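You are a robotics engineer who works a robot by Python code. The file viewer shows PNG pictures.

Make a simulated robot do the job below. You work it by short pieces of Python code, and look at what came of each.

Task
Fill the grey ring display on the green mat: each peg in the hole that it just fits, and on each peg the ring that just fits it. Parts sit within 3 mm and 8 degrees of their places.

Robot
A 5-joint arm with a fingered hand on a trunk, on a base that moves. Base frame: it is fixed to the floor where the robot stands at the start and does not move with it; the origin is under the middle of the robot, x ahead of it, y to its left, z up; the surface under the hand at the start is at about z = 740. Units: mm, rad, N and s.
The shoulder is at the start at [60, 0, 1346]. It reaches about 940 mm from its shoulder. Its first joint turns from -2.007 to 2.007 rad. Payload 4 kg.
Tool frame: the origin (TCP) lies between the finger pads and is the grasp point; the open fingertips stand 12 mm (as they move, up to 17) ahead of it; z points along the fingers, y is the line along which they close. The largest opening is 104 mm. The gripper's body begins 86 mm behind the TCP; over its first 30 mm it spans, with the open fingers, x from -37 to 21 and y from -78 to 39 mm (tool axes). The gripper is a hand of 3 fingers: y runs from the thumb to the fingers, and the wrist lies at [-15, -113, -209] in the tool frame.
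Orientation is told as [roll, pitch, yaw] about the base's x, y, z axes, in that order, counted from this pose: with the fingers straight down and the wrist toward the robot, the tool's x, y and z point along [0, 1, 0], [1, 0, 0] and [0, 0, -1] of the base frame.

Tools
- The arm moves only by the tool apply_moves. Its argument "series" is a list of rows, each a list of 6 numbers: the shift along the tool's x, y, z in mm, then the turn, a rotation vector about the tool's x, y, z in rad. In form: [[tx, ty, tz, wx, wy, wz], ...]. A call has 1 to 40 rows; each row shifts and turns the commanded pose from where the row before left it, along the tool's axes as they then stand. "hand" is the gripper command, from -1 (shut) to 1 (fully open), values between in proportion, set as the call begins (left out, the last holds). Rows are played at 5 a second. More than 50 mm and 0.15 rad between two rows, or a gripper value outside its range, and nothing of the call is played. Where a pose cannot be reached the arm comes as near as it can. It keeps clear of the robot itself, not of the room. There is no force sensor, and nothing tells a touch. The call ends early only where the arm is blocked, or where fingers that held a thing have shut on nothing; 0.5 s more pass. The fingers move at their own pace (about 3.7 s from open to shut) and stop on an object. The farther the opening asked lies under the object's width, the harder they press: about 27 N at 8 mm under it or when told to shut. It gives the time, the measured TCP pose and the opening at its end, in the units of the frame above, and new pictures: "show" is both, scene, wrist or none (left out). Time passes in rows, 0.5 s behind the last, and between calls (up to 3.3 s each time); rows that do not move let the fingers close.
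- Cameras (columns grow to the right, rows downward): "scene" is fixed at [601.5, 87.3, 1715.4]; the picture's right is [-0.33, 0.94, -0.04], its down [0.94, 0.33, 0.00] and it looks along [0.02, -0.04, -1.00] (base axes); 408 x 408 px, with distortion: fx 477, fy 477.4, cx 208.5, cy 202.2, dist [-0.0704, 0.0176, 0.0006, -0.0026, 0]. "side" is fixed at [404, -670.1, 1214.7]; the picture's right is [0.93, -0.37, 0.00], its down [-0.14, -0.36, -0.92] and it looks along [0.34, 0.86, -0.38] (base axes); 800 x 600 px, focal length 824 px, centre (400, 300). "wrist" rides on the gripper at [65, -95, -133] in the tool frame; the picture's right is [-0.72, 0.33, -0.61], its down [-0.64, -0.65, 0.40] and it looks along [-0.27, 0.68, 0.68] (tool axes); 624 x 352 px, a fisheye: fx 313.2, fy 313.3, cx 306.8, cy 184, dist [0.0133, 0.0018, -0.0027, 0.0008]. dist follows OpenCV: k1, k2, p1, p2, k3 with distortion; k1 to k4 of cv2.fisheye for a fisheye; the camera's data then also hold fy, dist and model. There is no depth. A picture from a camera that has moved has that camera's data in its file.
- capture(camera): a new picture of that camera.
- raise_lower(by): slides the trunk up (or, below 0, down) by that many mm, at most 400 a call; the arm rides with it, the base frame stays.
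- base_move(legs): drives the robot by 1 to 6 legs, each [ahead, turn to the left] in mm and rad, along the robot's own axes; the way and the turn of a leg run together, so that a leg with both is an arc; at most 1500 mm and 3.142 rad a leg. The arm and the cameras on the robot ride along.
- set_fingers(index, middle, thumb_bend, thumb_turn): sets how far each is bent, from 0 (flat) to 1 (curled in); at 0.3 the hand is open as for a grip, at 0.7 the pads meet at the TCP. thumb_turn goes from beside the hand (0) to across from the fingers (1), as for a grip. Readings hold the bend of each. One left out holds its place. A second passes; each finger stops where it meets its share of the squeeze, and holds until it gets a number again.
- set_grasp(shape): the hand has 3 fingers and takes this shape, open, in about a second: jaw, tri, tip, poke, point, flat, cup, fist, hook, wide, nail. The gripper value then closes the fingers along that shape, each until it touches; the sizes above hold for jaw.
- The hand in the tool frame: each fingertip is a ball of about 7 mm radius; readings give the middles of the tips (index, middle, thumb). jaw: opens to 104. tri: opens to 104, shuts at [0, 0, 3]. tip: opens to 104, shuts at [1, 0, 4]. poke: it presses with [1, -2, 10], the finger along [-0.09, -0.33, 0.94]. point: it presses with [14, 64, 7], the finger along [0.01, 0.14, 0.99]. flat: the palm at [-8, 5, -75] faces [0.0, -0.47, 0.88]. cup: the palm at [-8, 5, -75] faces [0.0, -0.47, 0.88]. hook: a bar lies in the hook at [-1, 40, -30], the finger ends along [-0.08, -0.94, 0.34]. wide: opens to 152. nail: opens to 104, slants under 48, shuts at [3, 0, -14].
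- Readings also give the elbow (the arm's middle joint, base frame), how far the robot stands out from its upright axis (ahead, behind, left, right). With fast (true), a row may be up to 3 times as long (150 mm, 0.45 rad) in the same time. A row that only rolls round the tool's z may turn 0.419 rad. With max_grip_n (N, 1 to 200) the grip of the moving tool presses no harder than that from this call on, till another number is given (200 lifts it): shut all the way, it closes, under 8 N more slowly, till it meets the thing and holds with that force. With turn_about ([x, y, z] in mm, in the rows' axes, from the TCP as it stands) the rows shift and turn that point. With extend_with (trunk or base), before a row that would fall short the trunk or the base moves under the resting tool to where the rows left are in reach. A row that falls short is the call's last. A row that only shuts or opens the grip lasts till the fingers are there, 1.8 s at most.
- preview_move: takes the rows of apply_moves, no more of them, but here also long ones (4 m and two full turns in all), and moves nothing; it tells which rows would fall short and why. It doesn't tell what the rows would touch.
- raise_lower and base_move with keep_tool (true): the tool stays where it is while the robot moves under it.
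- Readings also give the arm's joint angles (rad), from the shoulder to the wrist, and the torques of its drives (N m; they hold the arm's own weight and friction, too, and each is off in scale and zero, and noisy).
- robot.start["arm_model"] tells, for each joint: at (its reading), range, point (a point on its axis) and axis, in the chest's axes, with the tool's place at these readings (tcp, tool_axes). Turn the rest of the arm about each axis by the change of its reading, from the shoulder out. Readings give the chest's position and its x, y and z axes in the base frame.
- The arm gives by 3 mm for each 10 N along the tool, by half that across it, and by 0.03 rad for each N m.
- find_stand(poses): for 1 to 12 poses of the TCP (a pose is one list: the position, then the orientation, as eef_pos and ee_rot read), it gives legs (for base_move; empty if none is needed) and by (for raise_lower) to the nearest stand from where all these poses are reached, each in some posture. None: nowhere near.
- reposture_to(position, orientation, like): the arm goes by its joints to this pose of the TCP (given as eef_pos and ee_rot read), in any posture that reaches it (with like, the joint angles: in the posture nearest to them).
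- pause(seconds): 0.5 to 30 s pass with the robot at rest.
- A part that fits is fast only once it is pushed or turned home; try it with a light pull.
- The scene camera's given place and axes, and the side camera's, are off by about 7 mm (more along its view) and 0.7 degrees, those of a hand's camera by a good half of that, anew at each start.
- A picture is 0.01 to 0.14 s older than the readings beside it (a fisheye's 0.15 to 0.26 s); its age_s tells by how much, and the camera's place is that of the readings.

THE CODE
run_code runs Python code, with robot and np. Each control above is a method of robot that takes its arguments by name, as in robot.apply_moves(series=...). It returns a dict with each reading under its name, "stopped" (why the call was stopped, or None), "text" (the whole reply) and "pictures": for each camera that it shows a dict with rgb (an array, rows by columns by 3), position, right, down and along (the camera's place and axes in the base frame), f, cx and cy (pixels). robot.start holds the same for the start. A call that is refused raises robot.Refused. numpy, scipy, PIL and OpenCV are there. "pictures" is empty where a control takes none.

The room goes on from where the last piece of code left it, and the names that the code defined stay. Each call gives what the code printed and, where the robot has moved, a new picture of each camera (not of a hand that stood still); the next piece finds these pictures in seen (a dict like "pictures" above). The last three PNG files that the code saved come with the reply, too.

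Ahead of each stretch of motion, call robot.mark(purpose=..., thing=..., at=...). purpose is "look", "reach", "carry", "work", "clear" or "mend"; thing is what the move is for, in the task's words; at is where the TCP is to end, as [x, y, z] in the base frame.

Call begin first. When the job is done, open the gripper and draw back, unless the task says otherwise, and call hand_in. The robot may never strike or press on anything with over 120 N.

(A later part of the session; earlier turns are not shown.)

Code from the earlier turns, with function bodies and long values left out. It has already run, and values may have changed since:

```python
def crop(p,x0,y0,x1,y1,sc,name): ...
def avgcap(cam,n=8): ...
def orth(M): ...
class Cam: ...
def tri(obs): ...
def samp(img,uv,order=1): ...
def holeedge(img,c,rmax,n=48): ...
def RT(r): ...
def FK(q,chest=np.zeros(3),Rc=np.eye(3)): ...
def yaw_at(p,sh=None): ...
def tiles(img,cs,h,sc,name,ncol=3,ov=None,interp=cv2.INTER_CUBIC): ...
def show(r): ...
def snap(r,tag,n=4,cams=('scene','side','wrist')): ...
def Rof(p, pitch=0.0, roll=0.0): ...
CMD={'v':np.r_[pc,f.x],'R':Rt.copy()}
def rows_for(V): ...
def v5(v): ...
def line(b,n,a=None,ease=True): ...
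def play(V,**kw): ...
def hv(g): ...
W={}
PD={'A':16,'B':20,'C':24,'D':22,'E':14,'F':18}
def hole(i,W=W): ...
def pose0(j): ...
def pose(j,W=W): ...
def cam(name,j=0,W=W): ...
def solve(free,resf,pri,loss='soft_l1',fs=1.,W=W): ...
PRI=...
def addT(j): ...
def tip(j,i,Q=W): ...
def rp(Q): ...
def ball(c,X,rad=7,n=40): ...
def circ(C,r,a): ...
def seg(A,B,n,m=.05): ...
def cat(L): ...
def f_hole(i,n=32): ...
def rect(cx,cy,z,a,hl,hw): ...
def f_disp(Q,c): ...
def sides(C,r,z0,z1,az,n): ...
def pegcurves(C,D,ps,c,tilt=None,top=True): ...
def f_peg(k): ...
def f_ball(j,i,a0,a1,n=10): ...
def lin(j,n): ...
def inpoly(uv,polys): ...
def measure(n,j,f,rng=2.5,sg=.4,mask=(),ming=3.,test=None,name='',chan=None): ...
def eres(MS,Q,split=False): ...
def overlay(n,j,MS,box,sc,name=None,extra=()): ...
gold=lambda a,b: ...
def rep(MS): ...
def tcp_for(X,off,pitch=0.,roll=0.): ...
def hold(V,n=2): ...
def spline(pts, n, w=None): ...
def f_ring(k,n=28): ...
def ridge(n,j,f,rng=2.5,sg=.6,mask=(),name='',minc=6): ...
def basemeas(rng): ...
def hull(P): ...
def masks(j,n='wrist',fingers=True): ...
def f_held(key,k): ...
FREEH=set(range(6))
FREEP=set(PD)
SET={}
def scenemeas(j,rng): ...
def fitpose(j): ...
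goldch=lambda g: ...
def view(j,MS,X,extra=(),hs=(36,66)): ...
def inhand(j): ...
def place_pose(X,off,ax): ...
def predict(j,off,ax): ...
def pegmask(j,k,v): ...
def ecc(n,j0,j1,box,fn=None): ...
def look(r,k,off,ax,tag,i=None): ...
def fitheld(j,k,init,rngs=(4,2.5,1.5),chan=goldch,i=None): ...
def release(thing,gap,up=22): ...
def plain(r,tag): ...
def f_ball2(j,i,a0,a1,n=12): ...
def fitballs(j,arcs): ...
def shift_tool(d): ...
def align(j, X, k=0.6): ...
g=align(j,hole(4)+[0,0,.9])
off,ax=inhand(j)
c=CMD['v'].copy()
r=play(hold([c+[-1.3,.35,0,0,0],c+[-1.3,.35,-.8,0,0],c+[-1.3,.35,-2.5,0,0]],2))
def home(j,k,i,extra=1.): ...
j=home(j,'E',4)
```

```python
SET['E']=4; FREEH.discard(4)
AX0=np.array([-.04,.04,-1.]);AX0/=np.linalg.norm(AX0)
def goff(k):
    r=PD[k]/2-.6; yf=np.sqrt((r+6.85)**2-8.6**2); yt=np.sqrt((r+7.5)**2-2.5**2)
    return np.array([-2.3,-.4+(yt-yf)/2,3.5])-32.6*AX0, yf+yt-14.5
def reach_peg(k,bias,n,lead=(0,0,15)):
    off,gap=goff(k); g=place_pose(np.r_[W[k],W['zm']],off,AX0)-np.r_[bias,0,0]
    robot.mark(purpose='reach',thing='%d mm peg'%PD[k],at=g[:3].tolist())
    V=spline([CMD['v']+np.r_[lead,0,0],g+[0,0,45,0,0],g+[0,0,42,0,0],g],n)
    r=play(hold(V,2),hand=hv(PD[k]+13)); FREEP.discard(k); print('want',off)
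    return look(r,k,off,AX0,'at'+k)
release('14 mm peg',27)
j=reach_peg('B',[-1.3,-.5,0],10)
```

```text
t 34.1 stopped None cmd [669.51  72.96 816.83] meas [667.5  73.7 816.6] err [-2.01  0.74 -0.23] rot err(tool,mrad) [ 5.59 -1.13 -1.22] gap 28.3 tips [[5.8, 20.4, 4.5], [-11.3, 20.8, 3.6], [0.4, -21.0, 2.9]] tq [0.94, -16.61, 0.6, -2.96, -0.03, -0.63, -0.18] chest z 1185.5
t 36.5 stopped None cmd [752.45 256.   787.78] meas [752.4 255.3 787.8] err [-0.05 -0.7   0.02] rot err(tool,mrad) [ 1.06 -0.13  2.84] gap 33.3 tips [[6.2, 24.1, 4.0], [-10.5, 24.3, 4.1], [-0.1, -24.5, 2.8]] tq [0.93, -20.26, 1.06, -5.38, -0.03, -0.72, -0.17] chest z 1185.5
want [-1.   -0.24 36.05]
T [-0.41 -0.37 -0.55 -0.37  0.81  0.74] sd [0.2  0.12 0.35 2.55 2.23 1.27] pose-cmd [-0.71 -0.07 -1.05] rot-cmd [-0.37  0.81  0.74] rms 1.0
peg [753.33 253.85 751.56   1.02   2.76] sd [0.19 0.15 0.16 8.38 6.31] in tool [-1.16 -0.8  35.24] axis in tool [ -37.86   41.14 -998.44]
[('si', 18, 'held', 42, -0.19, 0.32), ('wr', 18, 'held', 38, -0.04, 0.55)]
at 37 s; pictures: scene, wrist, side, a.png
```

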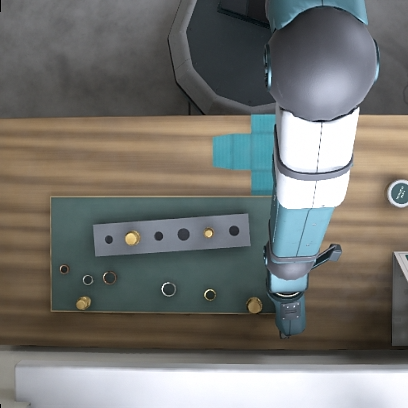

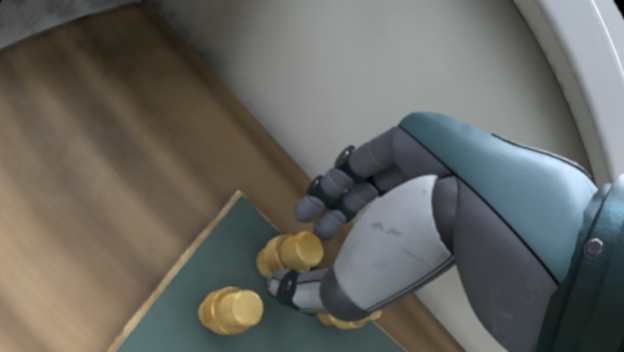

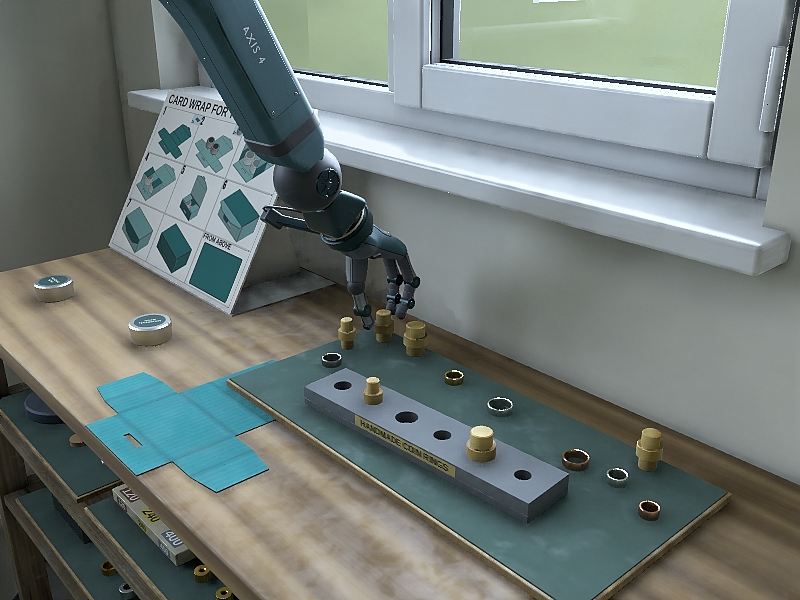

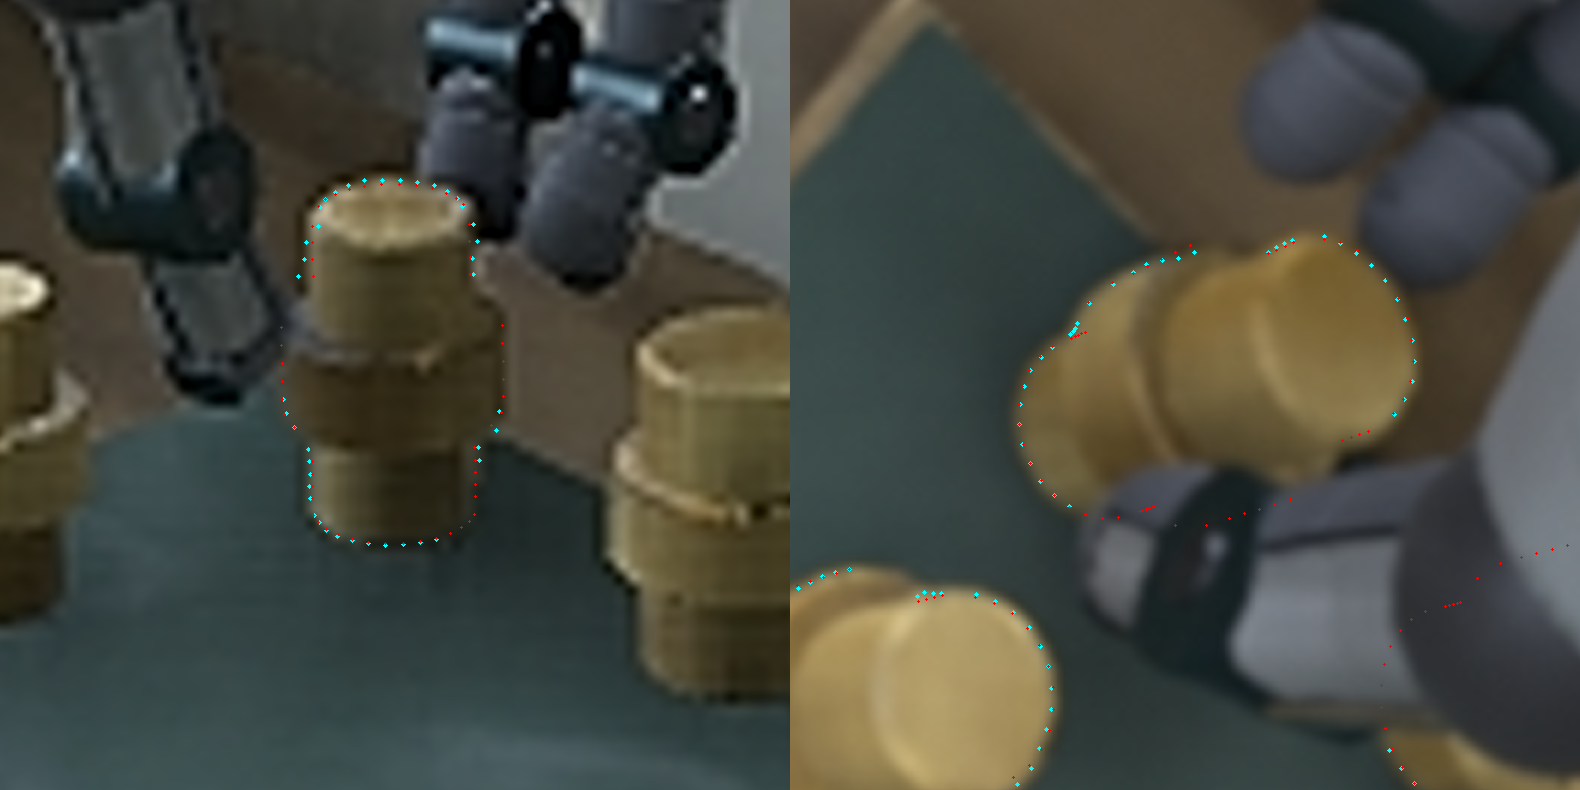

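```python
def grip_peg(k,j,under=5):
    off,ax=inhand(j)
    r=play([CMD['v']],hand=hv(goff(k)[1]-under)); return look(r,k,off,ax,'grip'+k)
j=grip_peg('B',j)
```

```text
t 37.8 stopped None cmd [752.45 256.   787.78] meas [750.7 256.  788.9] err [-1.75  0.    1.12] rot err(tool,mrad) [ 1.06 -0.13  2.84] gap 14.7 tips [[5.4, 11.4, 3.4], [-11.1, 13.6, 3.7], [-0.2, -13.9, 1.8]] tq [0.35, -19.76, 0.47, -4.97, 0.02, -0.57, -0.13] chest z 1185.5
T [-0.9  -0.44 -0.23 -1.31  1.64  0.36] sd [0.19 0.12 0.32 2.41 2.15 1.22] pose-cmd [-1.2  -0.14 -0.73] rot-cmd [-1.31  1.64  0.36] rms 0.95
peg [751.44 254.85 752.45  58.95 -28.85] sd [ 0.18  0.12  0.18 10.57  5.6 ] in tool [ 0.4  -1.55 34.58] axis in tool [ -91.23   79.05 -992.69]
[('si', 19, 'held', 33, -0.19, 0.16), ('wr', 19, 'held', 40, 0.01, 0.54)]
at 38 s; pictures: scene, wrist, side, a.png
```

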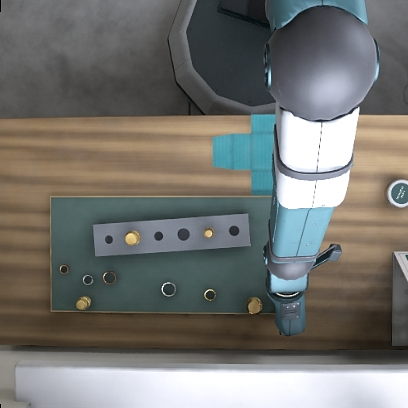

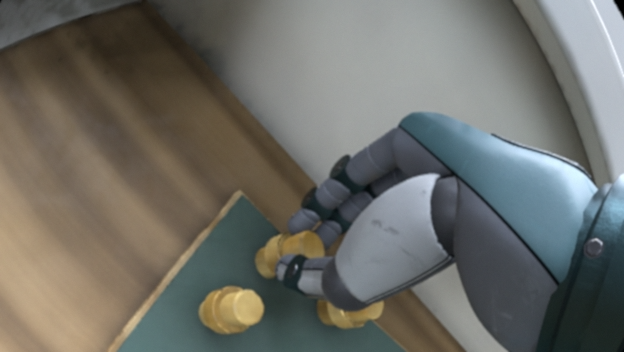

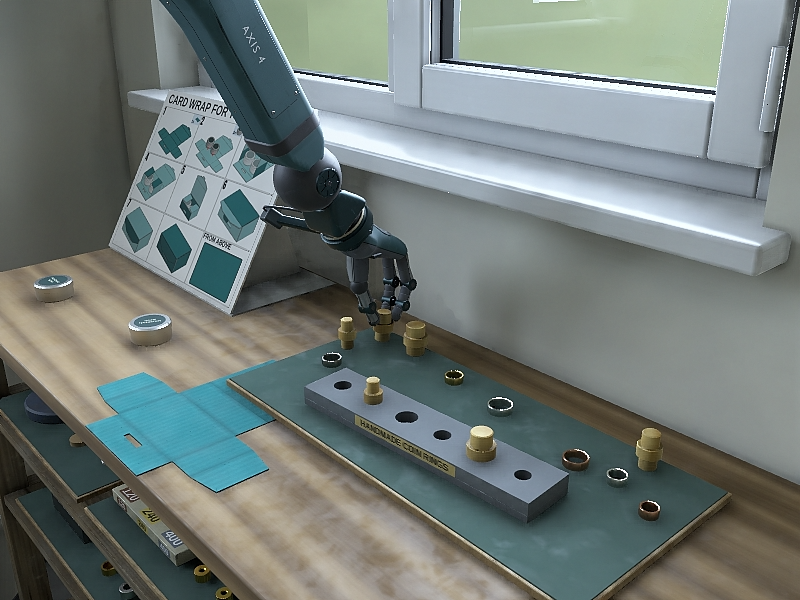

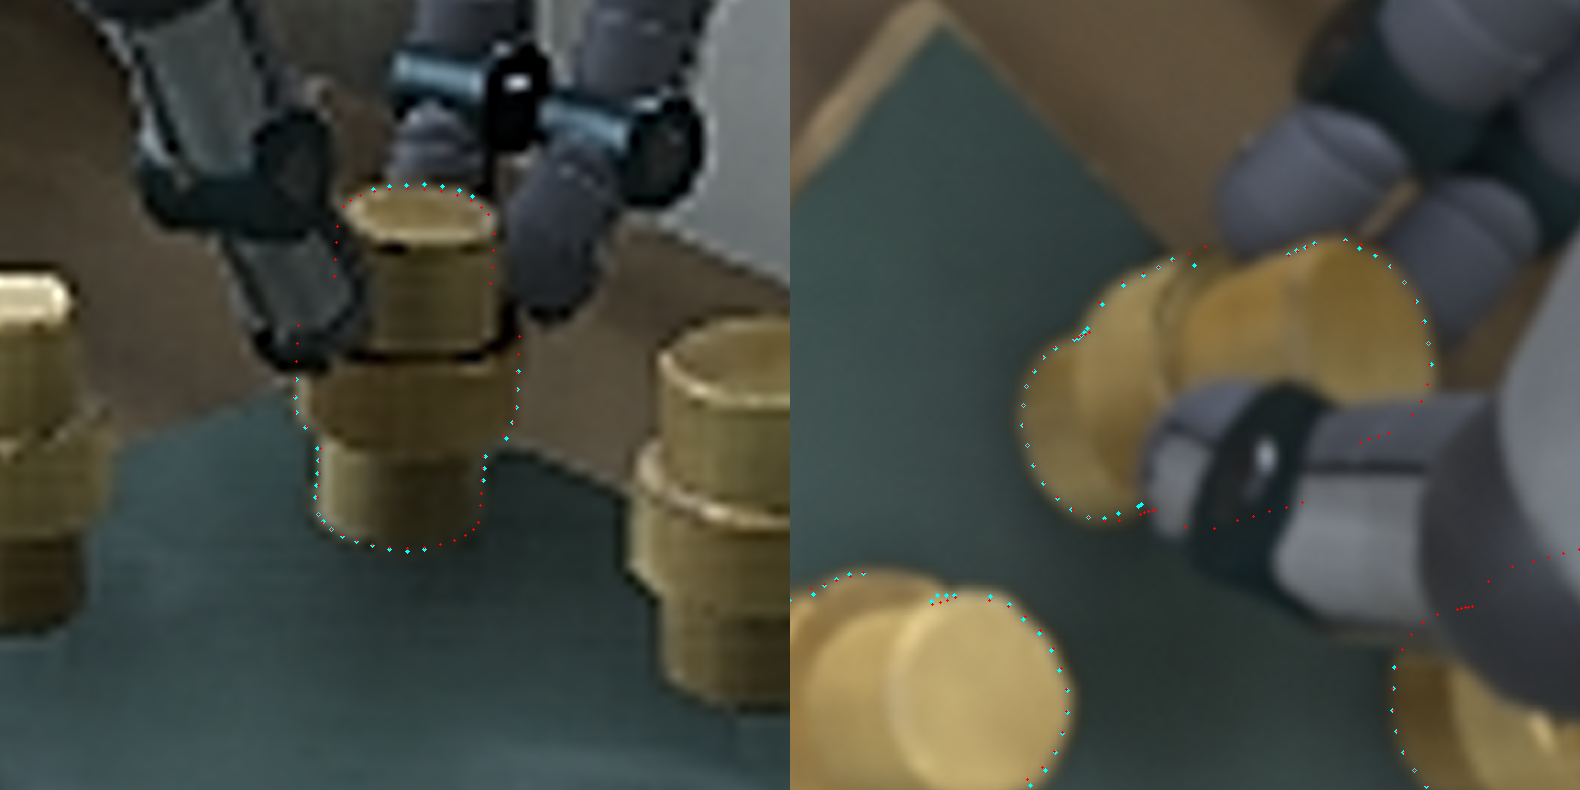

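```python
def carry_peg(k,i,j,bias,n,mid=None,up=55,kk=.85,h=2.5):
    off,ax=inhand(j); gp=off+32*ax; a=ax*[kk,kk,1];a/=np.linalg.norm(a)
    tgt=place_pose(hole(i)+[0,0,h],gp-32*a,a)-np.r_[bias,0,0]
    robot.mark(purpose='carry',thing='%d mm peg'%PD[k],at=(tgt[:3]-[0,0,16]).tolist())
    P=[CMD['v']+[0,0,up,0,0]]+([] if mid is None else [np.r_[m,(CMD['v'][3:]+tgt[3:])/2] for m in mid])+[tgt+[0,0,35,0,0],tgt]
    r=play(hold(spline(P,n),3)); return look(r,k,off,ax,'above%d'%i,i)
j=carry_peg('B',5,j,[-1.3,.3,-.4],10,up=62)
```

```text
t 40.9 stopped None cmd [649.83 116.83 810.06] meas [649.4 116.6 811.6] err [-0.43 -0.23  1.54] rot err(tool,mrad) [ 3.13 -2.85 -3.24] gap 14.1 tips [[5.8, 11.9, 4.4], [-10.2, 12.7, 3.9], [0.3, -15.3, 3.2]] tq [0.25, -15.82, 0.57, -3.24, -0.01, -0.66, -0.11] chest z 1185.5
T [ 0.53 -0.37  1.06 -3.51  3.94  3.24] sd [0.06 0.06 0.09 0.47 0.82 0.38] pose-cmd [ 0.23 -0.07  0.56] rot-cmd [-3.51  3.94  3.24] rms 0.56
peg [652.21 113.44 775.59  -0.95  20.93] sd [0.15 0.14 0.13 8.48 6.14] in tool [-1.   -1.16 35.23] axis in tool [ -59.67   67.94 -995.9 ]
[('si', 20, 'held', 41, -0.19, 0.33), ('wr', 20, 'held', 39, 0.05, 0.45)]
j 20 peg bottom - hole [ 1.75 -1.43  2.96] by hand pose [ 0.91 -0.18  3.47]
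at 41 s; pictures: scene, wrist, side, a.png
```

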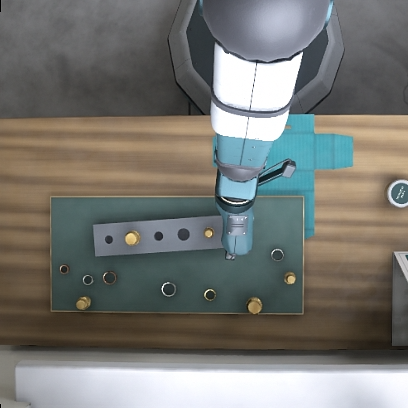

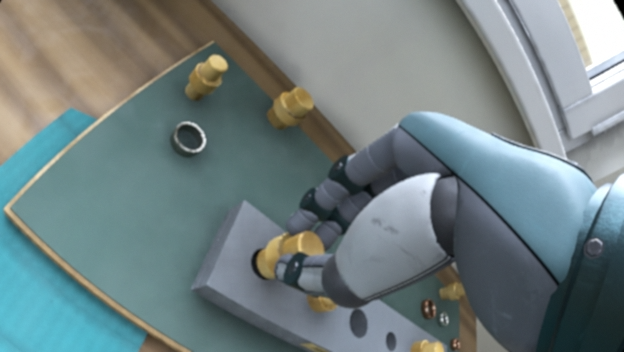

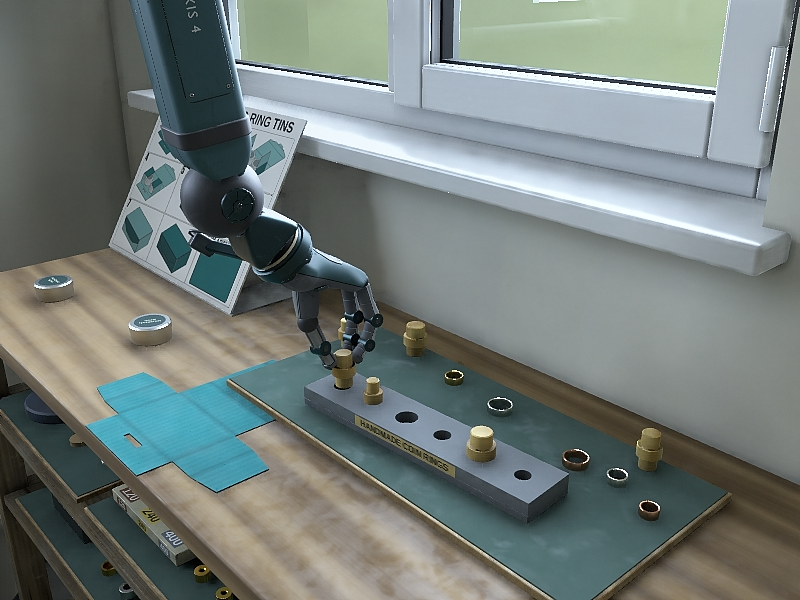

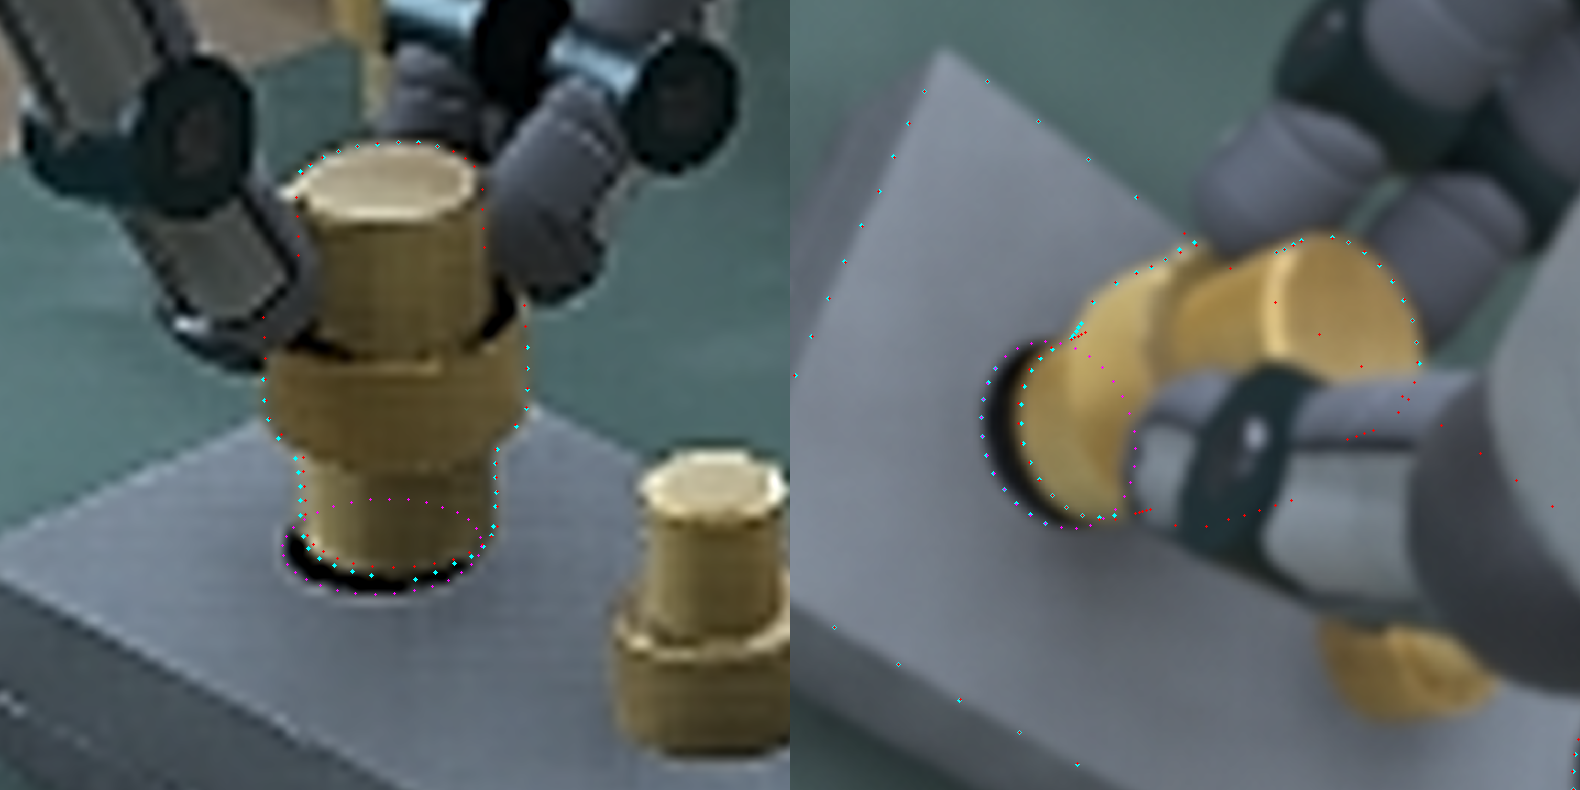

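```python
def mouth(j,k,i,h=.9,kk=.6):
    off,ax=inhand(j); g=align(j,hole(i)+[0,0,h],kk); print(g-CMD['v'])
    r=play(hold([g],2)); return look(r,k,off,ax,'mouth%d'%i,i)
j=mouth(j,'B',5)
```

```text
[-1.7   1.02 -2.02 -0.    0.02]
t 41.6 stopped None cmd [648.14 117.85 808.04] meas [648.7 118.5 809.6] err [0.56 0.65 1.56] rot err(tool,mrad) [-2.31 -1.31  1.45] gap 14.2 tips [[6.2, 12.4, 2.9], [-11.8, 13.8, 4.4], [-0.1, -13.7, 3.0]] tq [0.66, -15.53, 0.87, -2.79, 0.01, -0.74, -0.12] chest z 1185.5
T [ 0.29 -0.72  0.41 -1.25  0.66  1.32] sd [0.06 0.06 0.09 0.47 0.86 0.39] pose-cmd [-0.01 -0.42 -0.09] rot-cmd [-1.25  0.66  1.32] rms 0.65
peg [650.06 114.65 773.17   5.9    0.  ] sd [0.14 0.13 0.12 8.22 5.93] in tool [-0.9  -1.37 34.91] axis in tool [ -68.25   75.19 -994.83]
[('si', 21, 'held', 43, -0.1, 0.15), ('wr', 21, 'held', 40, -0.05, 0.41)]
j 21 peg bottom - hole [-0.4  -0.22  0.54] by hand pose [-0.13 -0.27  0.24]
at 42 s; pictures: scene, wrist, side, a.png
```

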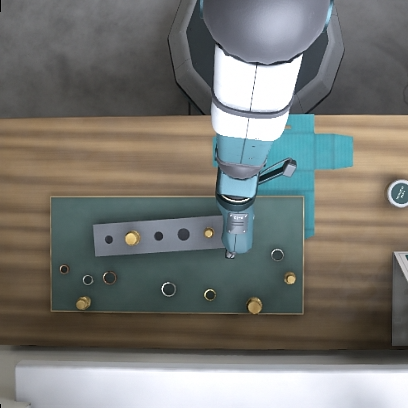

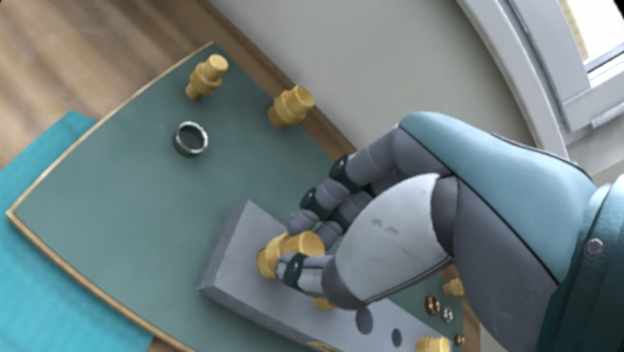

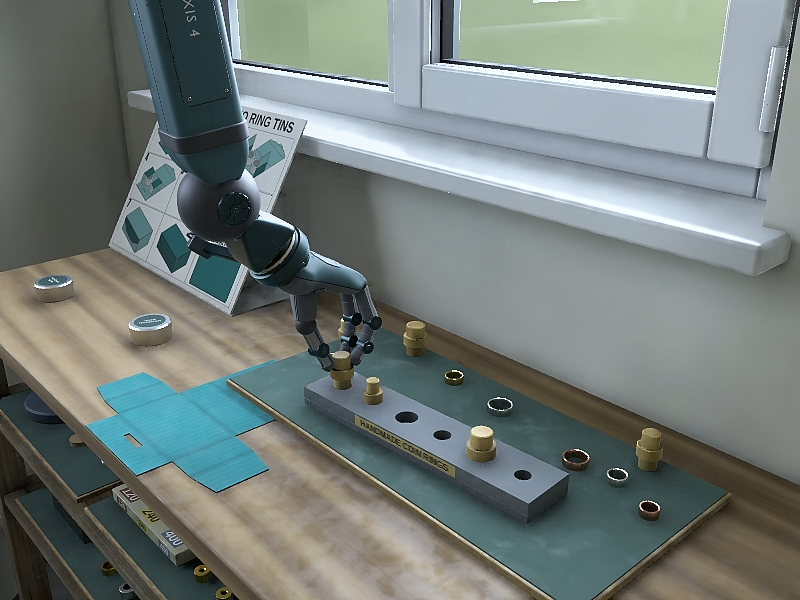

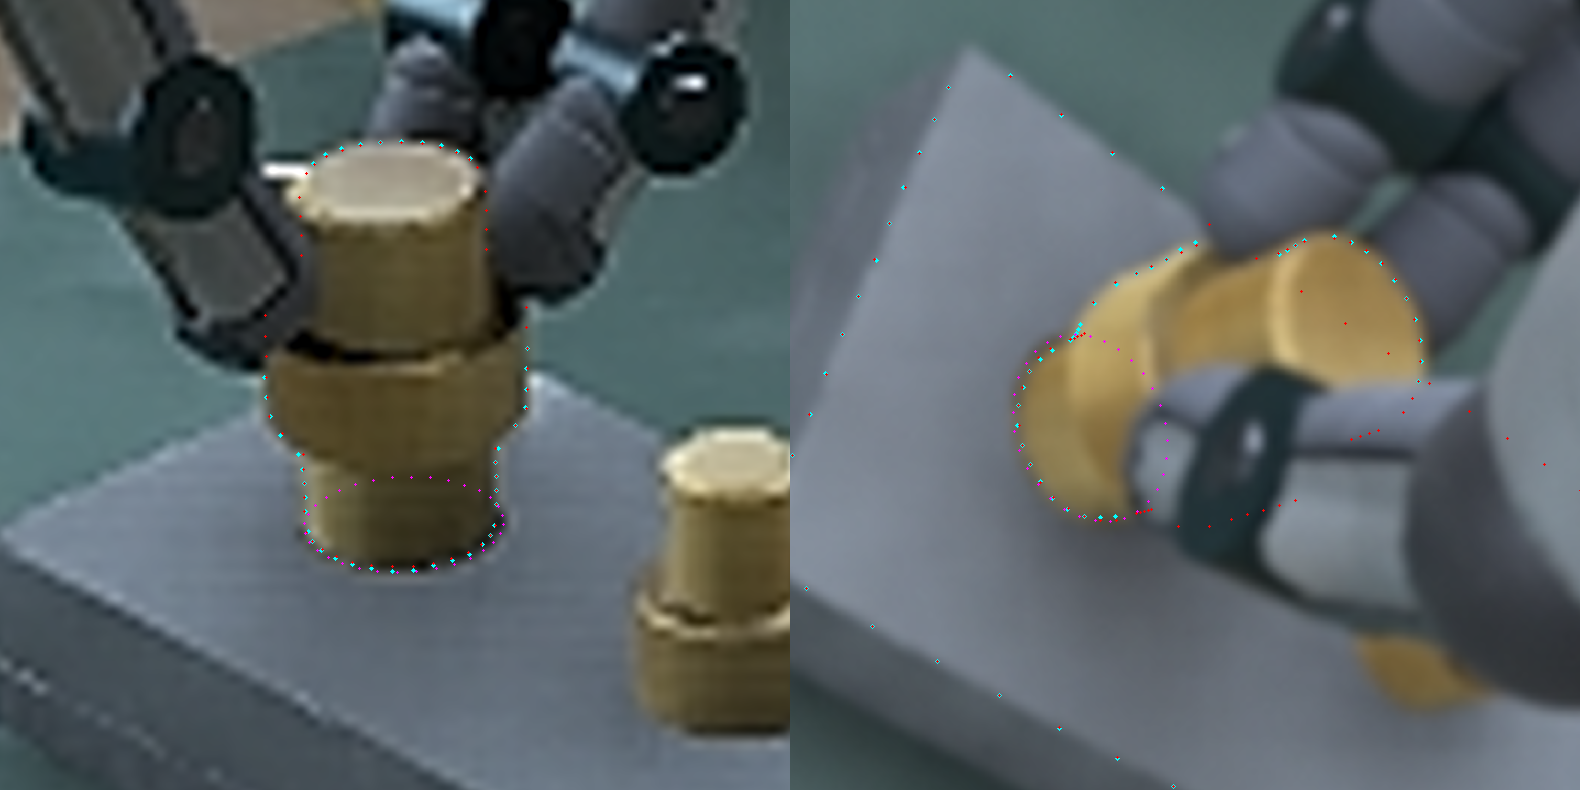

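```python
def enter(j,k,i,gain=.8):
    off,ax=inhand(j); d=W['P%d'%j][:3]-hole(i); c=CMD['v']+np.r_[-gain*d[:2],0,0,0]
    r=play([c+[0,0,-.1,0,0],c+[0,0,-d[2]-.6,0,0],c+[0,0,-d[2]-3.2,0,0]]); j2=look(r,k,off,ax,'in%d'%i,i)
    return j2,(W['P%d'%j2][2]-hole(i)[2])<-1.6
j,ok=enter(j,'B',5)
if ok: j=home(j,'B',5)
```

```text
t 42.5 stopped None cmd [648.45 118.03 804.3 ] meas [647.2 118.5 805.5] err [-1.25  0.47  1.2 ] rot err(tool,mrad) [-2.29 -1.33  1.66] gap 14.1 tips [[6.2, 12.4, 2.9], [-11.8, 13.8, 4.4], [-0.1, -13.7, 3.0]] tq [0.4, -15.43, 0.49, -3.41, 0.01, -0.8, -0.12] chest z 1185.5
T [-0.18 -0.62  2.89 -0.32 -0.31  0.83] sd [0.06 0.06 0.09 0.48 0.86 0.41] pose-cmd [-0.48 -0.32  2.39] rot-cmd [-0.32 -0.31  0.83] rms 0.61
peg [650.24 115.13 770.93  29.95 -14.04] sd [ 0.23  0.16  0.24 14.15  7.46] in tool [-0.76 -1.1  35.9 ] axis in tool [ -87.83   95.27 -991.57]
[('si', 22, 'held', 28, 0.05, 0.56), ('wr', 22, 'held', 25, -0.05, 0.29)]
j 22 peg bottom - hole [-0.21  0.26 -1.7 ] by hand pose [-0.52  0.09 -0.72]
t 43.7 stopped None cmd [647.86 118.18 792.2 ] meas [647.5 117.  796.1] err [-0.36 -1.18  3.9 ] rot err(tool,mrad) [-5.45 -2.15 -0.58] gap 15.7 tips [[6.2, 12.4, 2.9], [-10.3, 14.0, 3.1], [1.3, -14.2, 2.7]] tq [0.65, -13.21, 0.32, -0.15, 0.0, 0.2, -0.19] chest z 1185.6
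T [ 0.1  -0.77  2.69 -0.08 -3.42  0.55] sd [0.06 0.06 0.08 0.46 0.81 0.43] pose-cmd [-0.2  -0.47  2.19] rot-cmd [-0.08 -3.42  0.55] rms 0.6
peg [650.69 114.7  760.28 -34.33  19.13] sd [ 0.53  0.3   0.2  22.79 11.6 ] in tool [-1.48 -0.49 34.34] axis in tool [ -38.55   46.46 -998.18]
[('si', 23, 'held', 19, -0.11, 0.16), ('wr', 23, 'held', 21, -0.0, 0.21)]
j 23 peg bottom - hole [  0.24  -0.18 -12.35] by hand pose [ -0.41   0.27 -13.99]
at 44 s; pictures: scene, wrist, side, a.png
```

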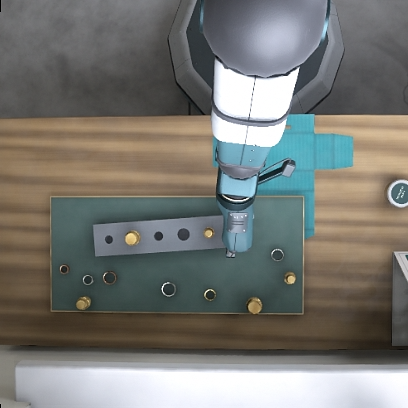

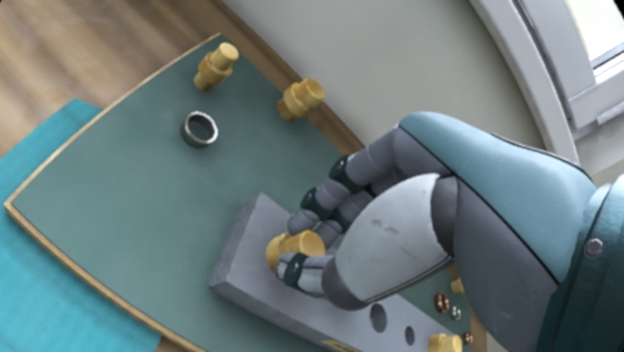

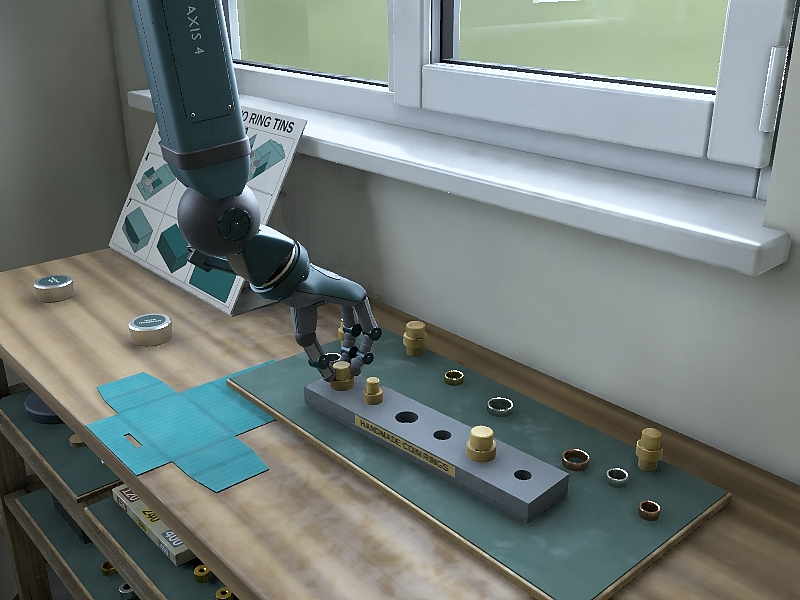

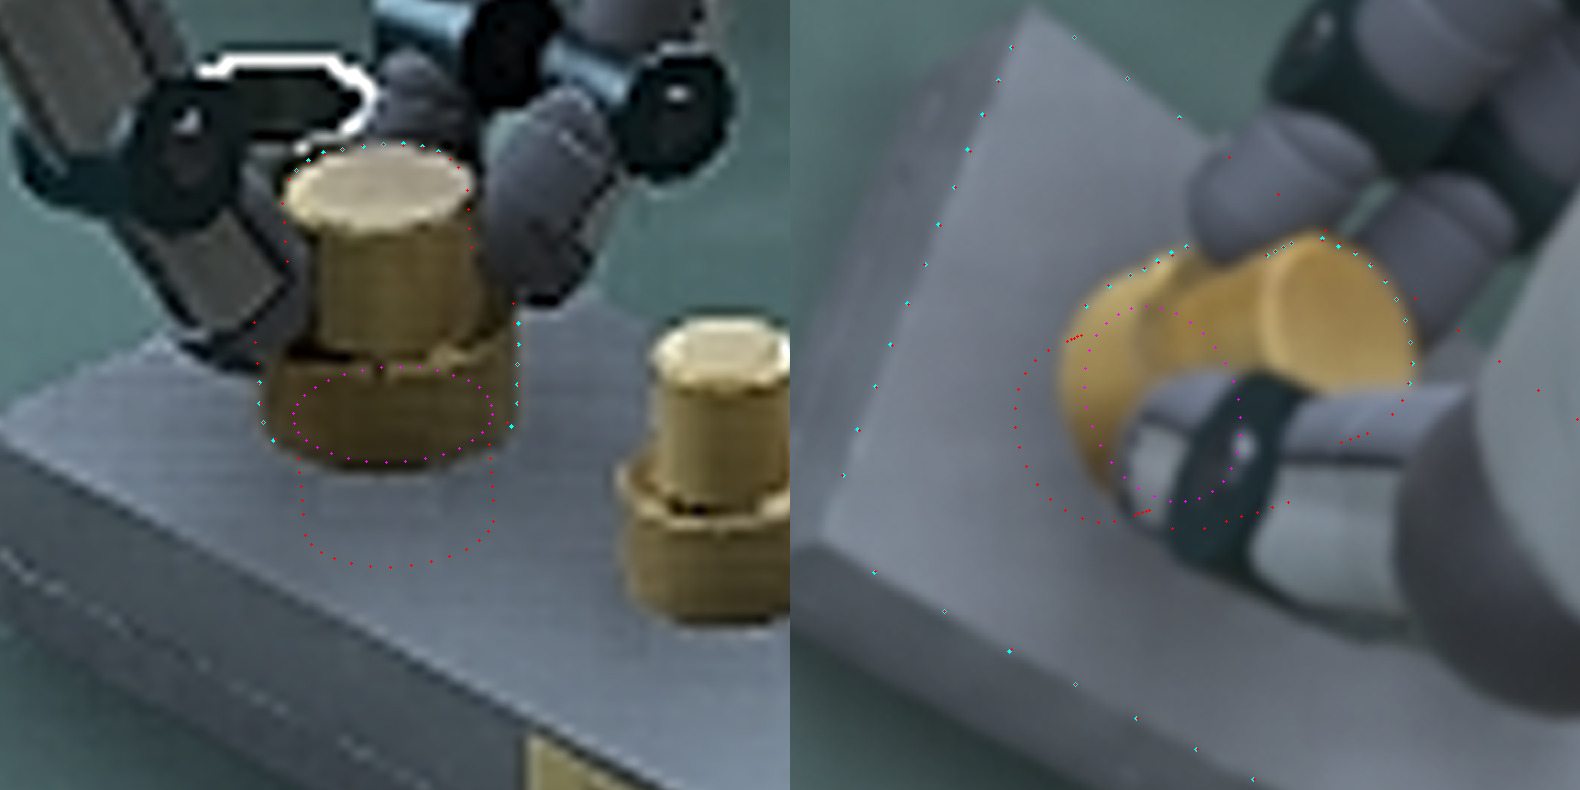

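```python
def enter(j,k,i,gain=.8):
    off,ax=inhand(j); d=W['P%d'%j][:3]-hole(i); c=CMD['v']+np.r_[-gain*d[:2],0,0,0]
    r=play(hold([c+[0,0,-.1,0,0],c+[0,0,-d[2]-.6,0,0],c+[0,0,-d[2]-3.2,0,0]],1)); j2=look(r,k,off,ax,'in%d'%i,i)
    return j2,(W['P%d'%j2][2]-hole(i)[2])<-1.6
SET['B']=5; FREEH.discard(5)
release('20 mm peg',31,up=24)
AX0=np.array([0,0,-1.])
j=reach_peg('A',[-.7,-.2,-.7],9)
```

```text
t 45.4 stopped None cmd [647.86 118.18 816.2 ] meas [647.3 118.4 816.7] err [-0.56  0.22  0.5 ] rot err(tool,mrad) [-1.46 -0.15 -0.85] gap 29.7 tips [[5.7, 22.3, 4.0], [-10.7, 23.1, 4.2], [-0.4, -23.1, 2.8]] tq [0.87, -15.51, 0.52, -2.87, 0.0, -0.61, -0.15] chest z 1185.5
t 47.6 stopped None cmd [699.95 251.48 788.62] meas [698.5 251.5 788.6] err [-1.45  0.02 -0.02] rot err(tool,mrad) [1.   0.   1.56] gap 28.3 tips [[6.3, 21.5, 3.7], [-11.1, 22.1, 3.8], [-0.1, -22.0, 2.7]] tq [0.34, -19.04, 0.76, -4.53, -0.04, -0.74, -0.13] chest z 1185.5
want [-2.3   1.26 36.1 ]
T [-0.91  0.03 -0.39 -0.    0.71 -2.21] sd [0.3  0.21 0.56 2.55 2.65 1.13] pose-cmd [-1.21  0.33 -0.89] rot-cmd [-0.    0.71 -2.21] rms 0.8
peg [701.56 250.   751.71   1.76   3.19] sd [0.15 0.15 0.14 6.43 5.85] in tool [-2.78  1.91 36.02] axis in tool [   2.52    2.23 -999.99]
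[('si', 24, 'held', 58, -0.21, 0.29), ('wr', 24, 'held', 41, -0.02, 0.48)]
at 48 s; pictures: scene, wrist, side, a.png
```

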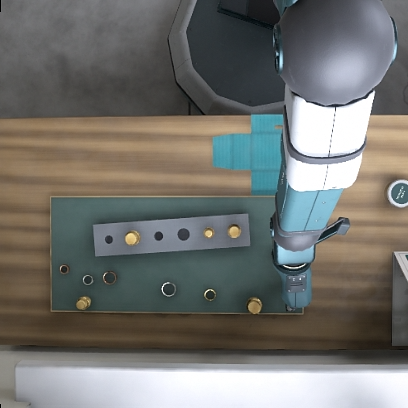

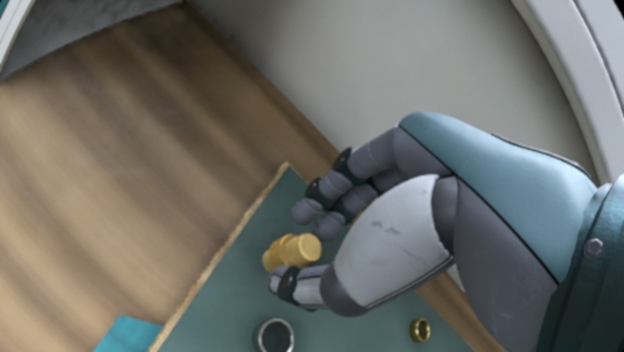

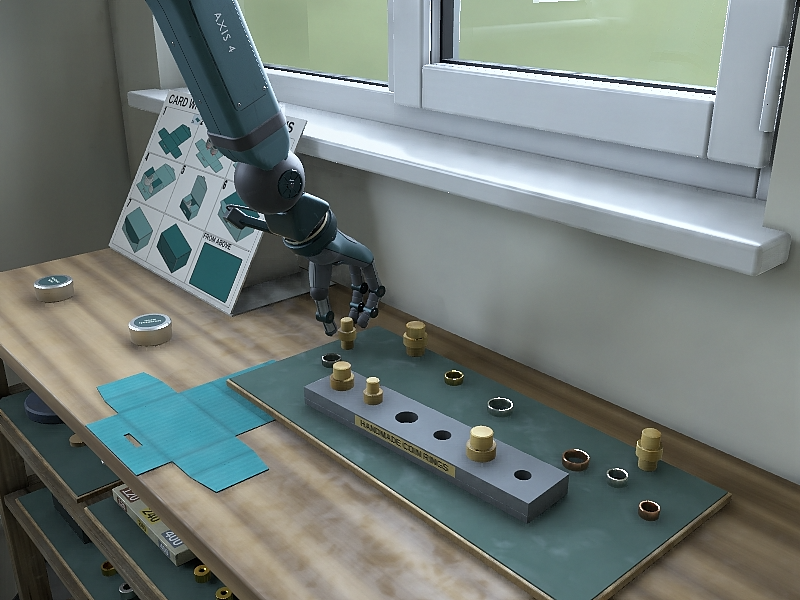

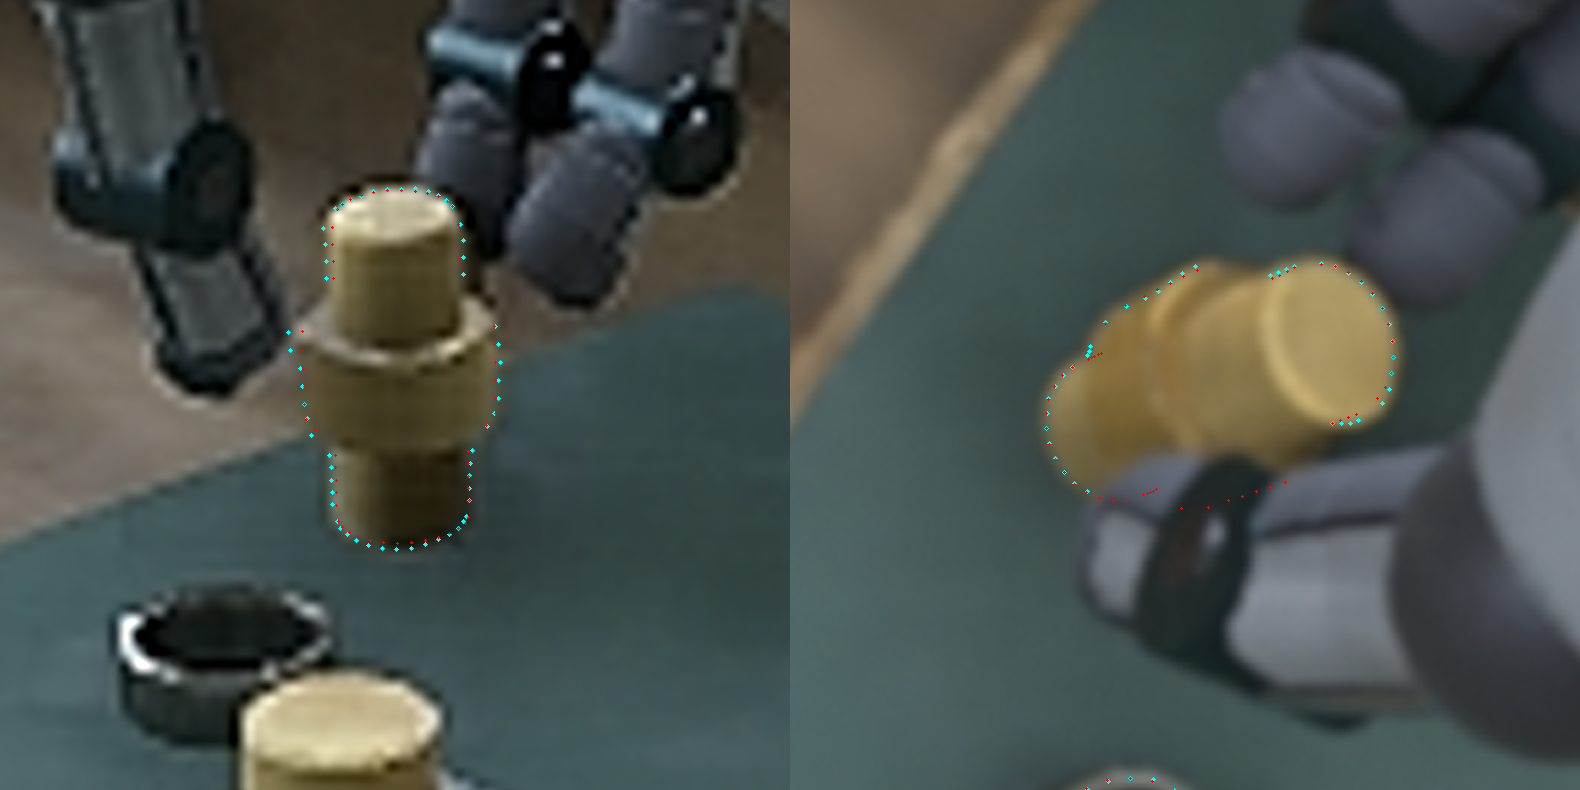

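```python
def grip_peg(k,j,under=4.5,want=-1.8):
    off,ax=inhand(j); gp=off+32.6*ax; d=np.array([gp[0]-want,0,0])
    V=[CMD['v']] if abs(d[0])<.6 else [shift_tool(d)]*2
    if len(V)==1: d=d*0
    r=play(V,hand=hv(goff(k)[1]-under)); return look(r,k,off-d,ax,'grip'+k)
j=grip_peg('A',j,4)
```

```text
t 48.5 stopped None cmd [700.31 250.66 788.62] meas [698.8 249.  788.6] err [-1.51 -1.66 -0.02] rot err(tool,mrad) [1.   0.   0.07] gap 10.2 tips [[5.9, 11.7, 4.2], [-11.4, 11.5, 4.8], [0.3, -12.1, 2.6]] tq [0.56, -18.31, 1.12, -4.72, -0.05, -0.64, -0.11] chest z 1185.5
T [-0.98 -0.07 -0.64  0.51  1.06 -1.47] sd [0.29 0.21 0.55 2.55 2.63 1.11] pose-cmd [-1.28  0.23 -1.14] rot-cmd [ 0.51  1.06 -1.47] rms 0.55
peg [699.78 250.6  752.73  29.23   3.04] sd [0.18 0.14 0.18 8.28 5.89] in tool [-0.58  0.61 34.75] axis in tool [  -7.8    27.29 -999.6 ]
[('si', 25, 'held', 42, -0.15, 0.59), ('wr', 25, 'held', 38, 0.06, 0.46)]
at 48 s; pictures: scene, wrist, side, a.png
```

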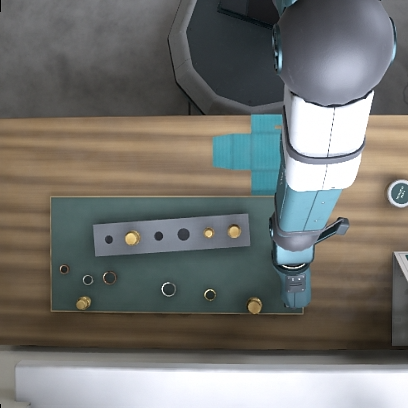

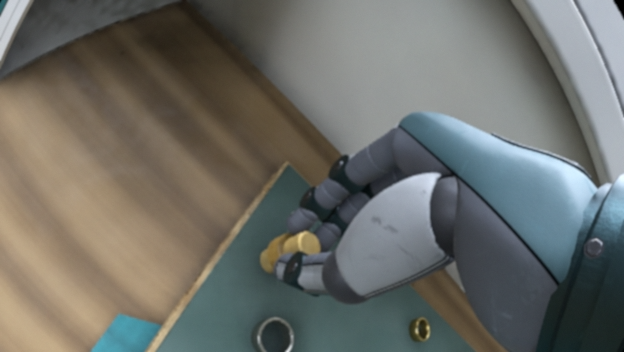

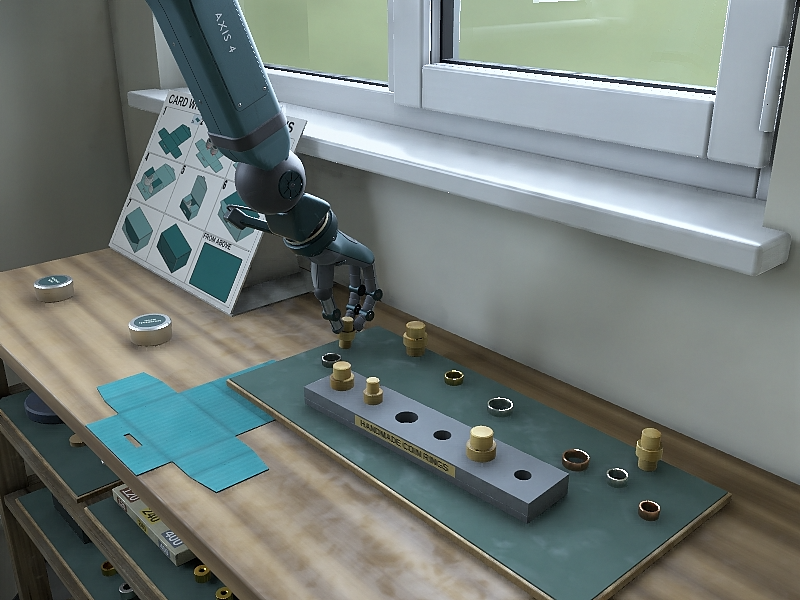

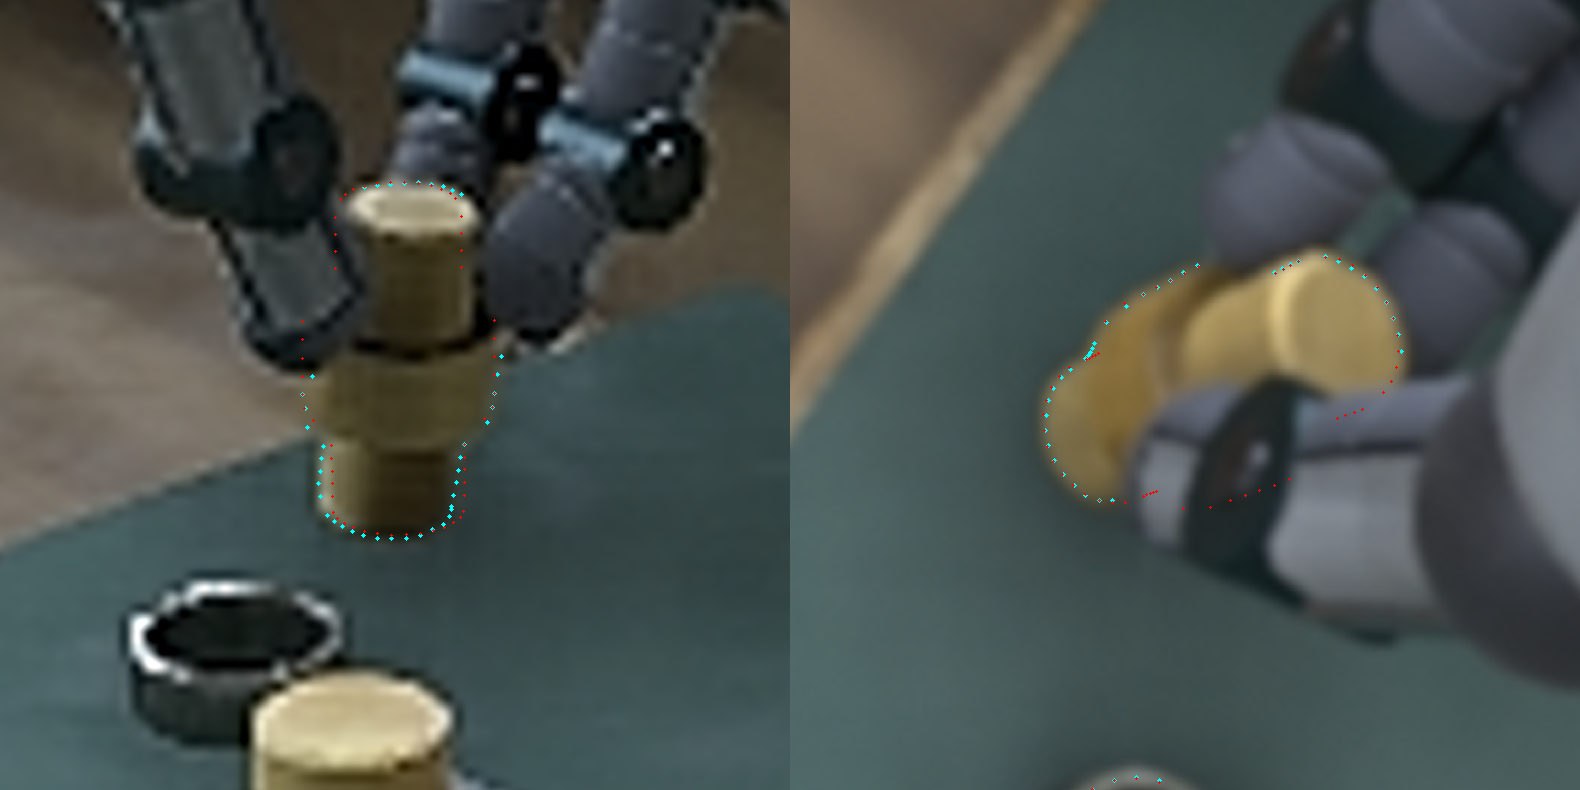

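```python
key='P%d'%j; p,R=pose(j); a=np.array([-.045,.055,-1]); W[key]=predict(j,np.array([-2.3,1,2.5])-32.3*a,a); PRI[key]=(W[key].copy(),np.array([.7,.7,.7,20,20]))
for rng in(3,2):
    MS=[measure('side',j,f_held(key,'A'),rng,sg=.5,mask=masks(j,'side',False),test=gold,name='held',ming=2,chan=goldch)]; solve([key],lambda Q:eres(MS,Q),PRI)
print(inhand(j)[0],1000*inhand(j)[1]); rep(MS)
j=carry_peg('A',0,j,[-.6,.8,0],14,mid=[[790,-20,850]],up=65)
```

```text
[-0.53 -0.9  34.36] [ -58.28   71.92 -995.71]
[('si', 25, 'held', 42, -0.1, 0.31)]
t 52.0 stopped None cmd [ 749.8  -112.36  809.41] meas [ 747.2 -112.7  810.2] err [-2.6  -0.34  0.79] rot err(tool,mrad) [ 1.15 -4.18 -1.79] gap 10.1 tips [[5.8, 10.8, 3.1], [-10.3, 11.8, 3.6], [0.1, -12.0, 2.9]] tq [1.0, -17.63, 0.48, -5.16, -0.05, -0.73, -0.15] chest z 1185.5
T [-2.13 -1.08  1.93 -5.11  2.79  0.12] sd [0.05 0.04 0.13 0.64 1.02 0.33] pose-cmd [-2.43 -0.78  1.43] rot-cmd [-5.11  2.79  0.12] rms 1.14
peg [ 749.06 -113.29  776.34    7.61  -65.43] sd [0.1  0.11 0.12 6.64 7.28] in tool [ 2.   -0.36 34.48] axis in tool [-118.38   76.02 -990.05]
[('si', 26, 'held', 36, -0.12, 0.28), ('wr', 26, 'held', 42, 0.05, 0.22)]
j 26 peg bottom - hole [-1.31  0.98  3.72] by hand pose [-2.23 -1.43  3.94]
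at 52 s; pictures: scene, wrist, side, a.png
```

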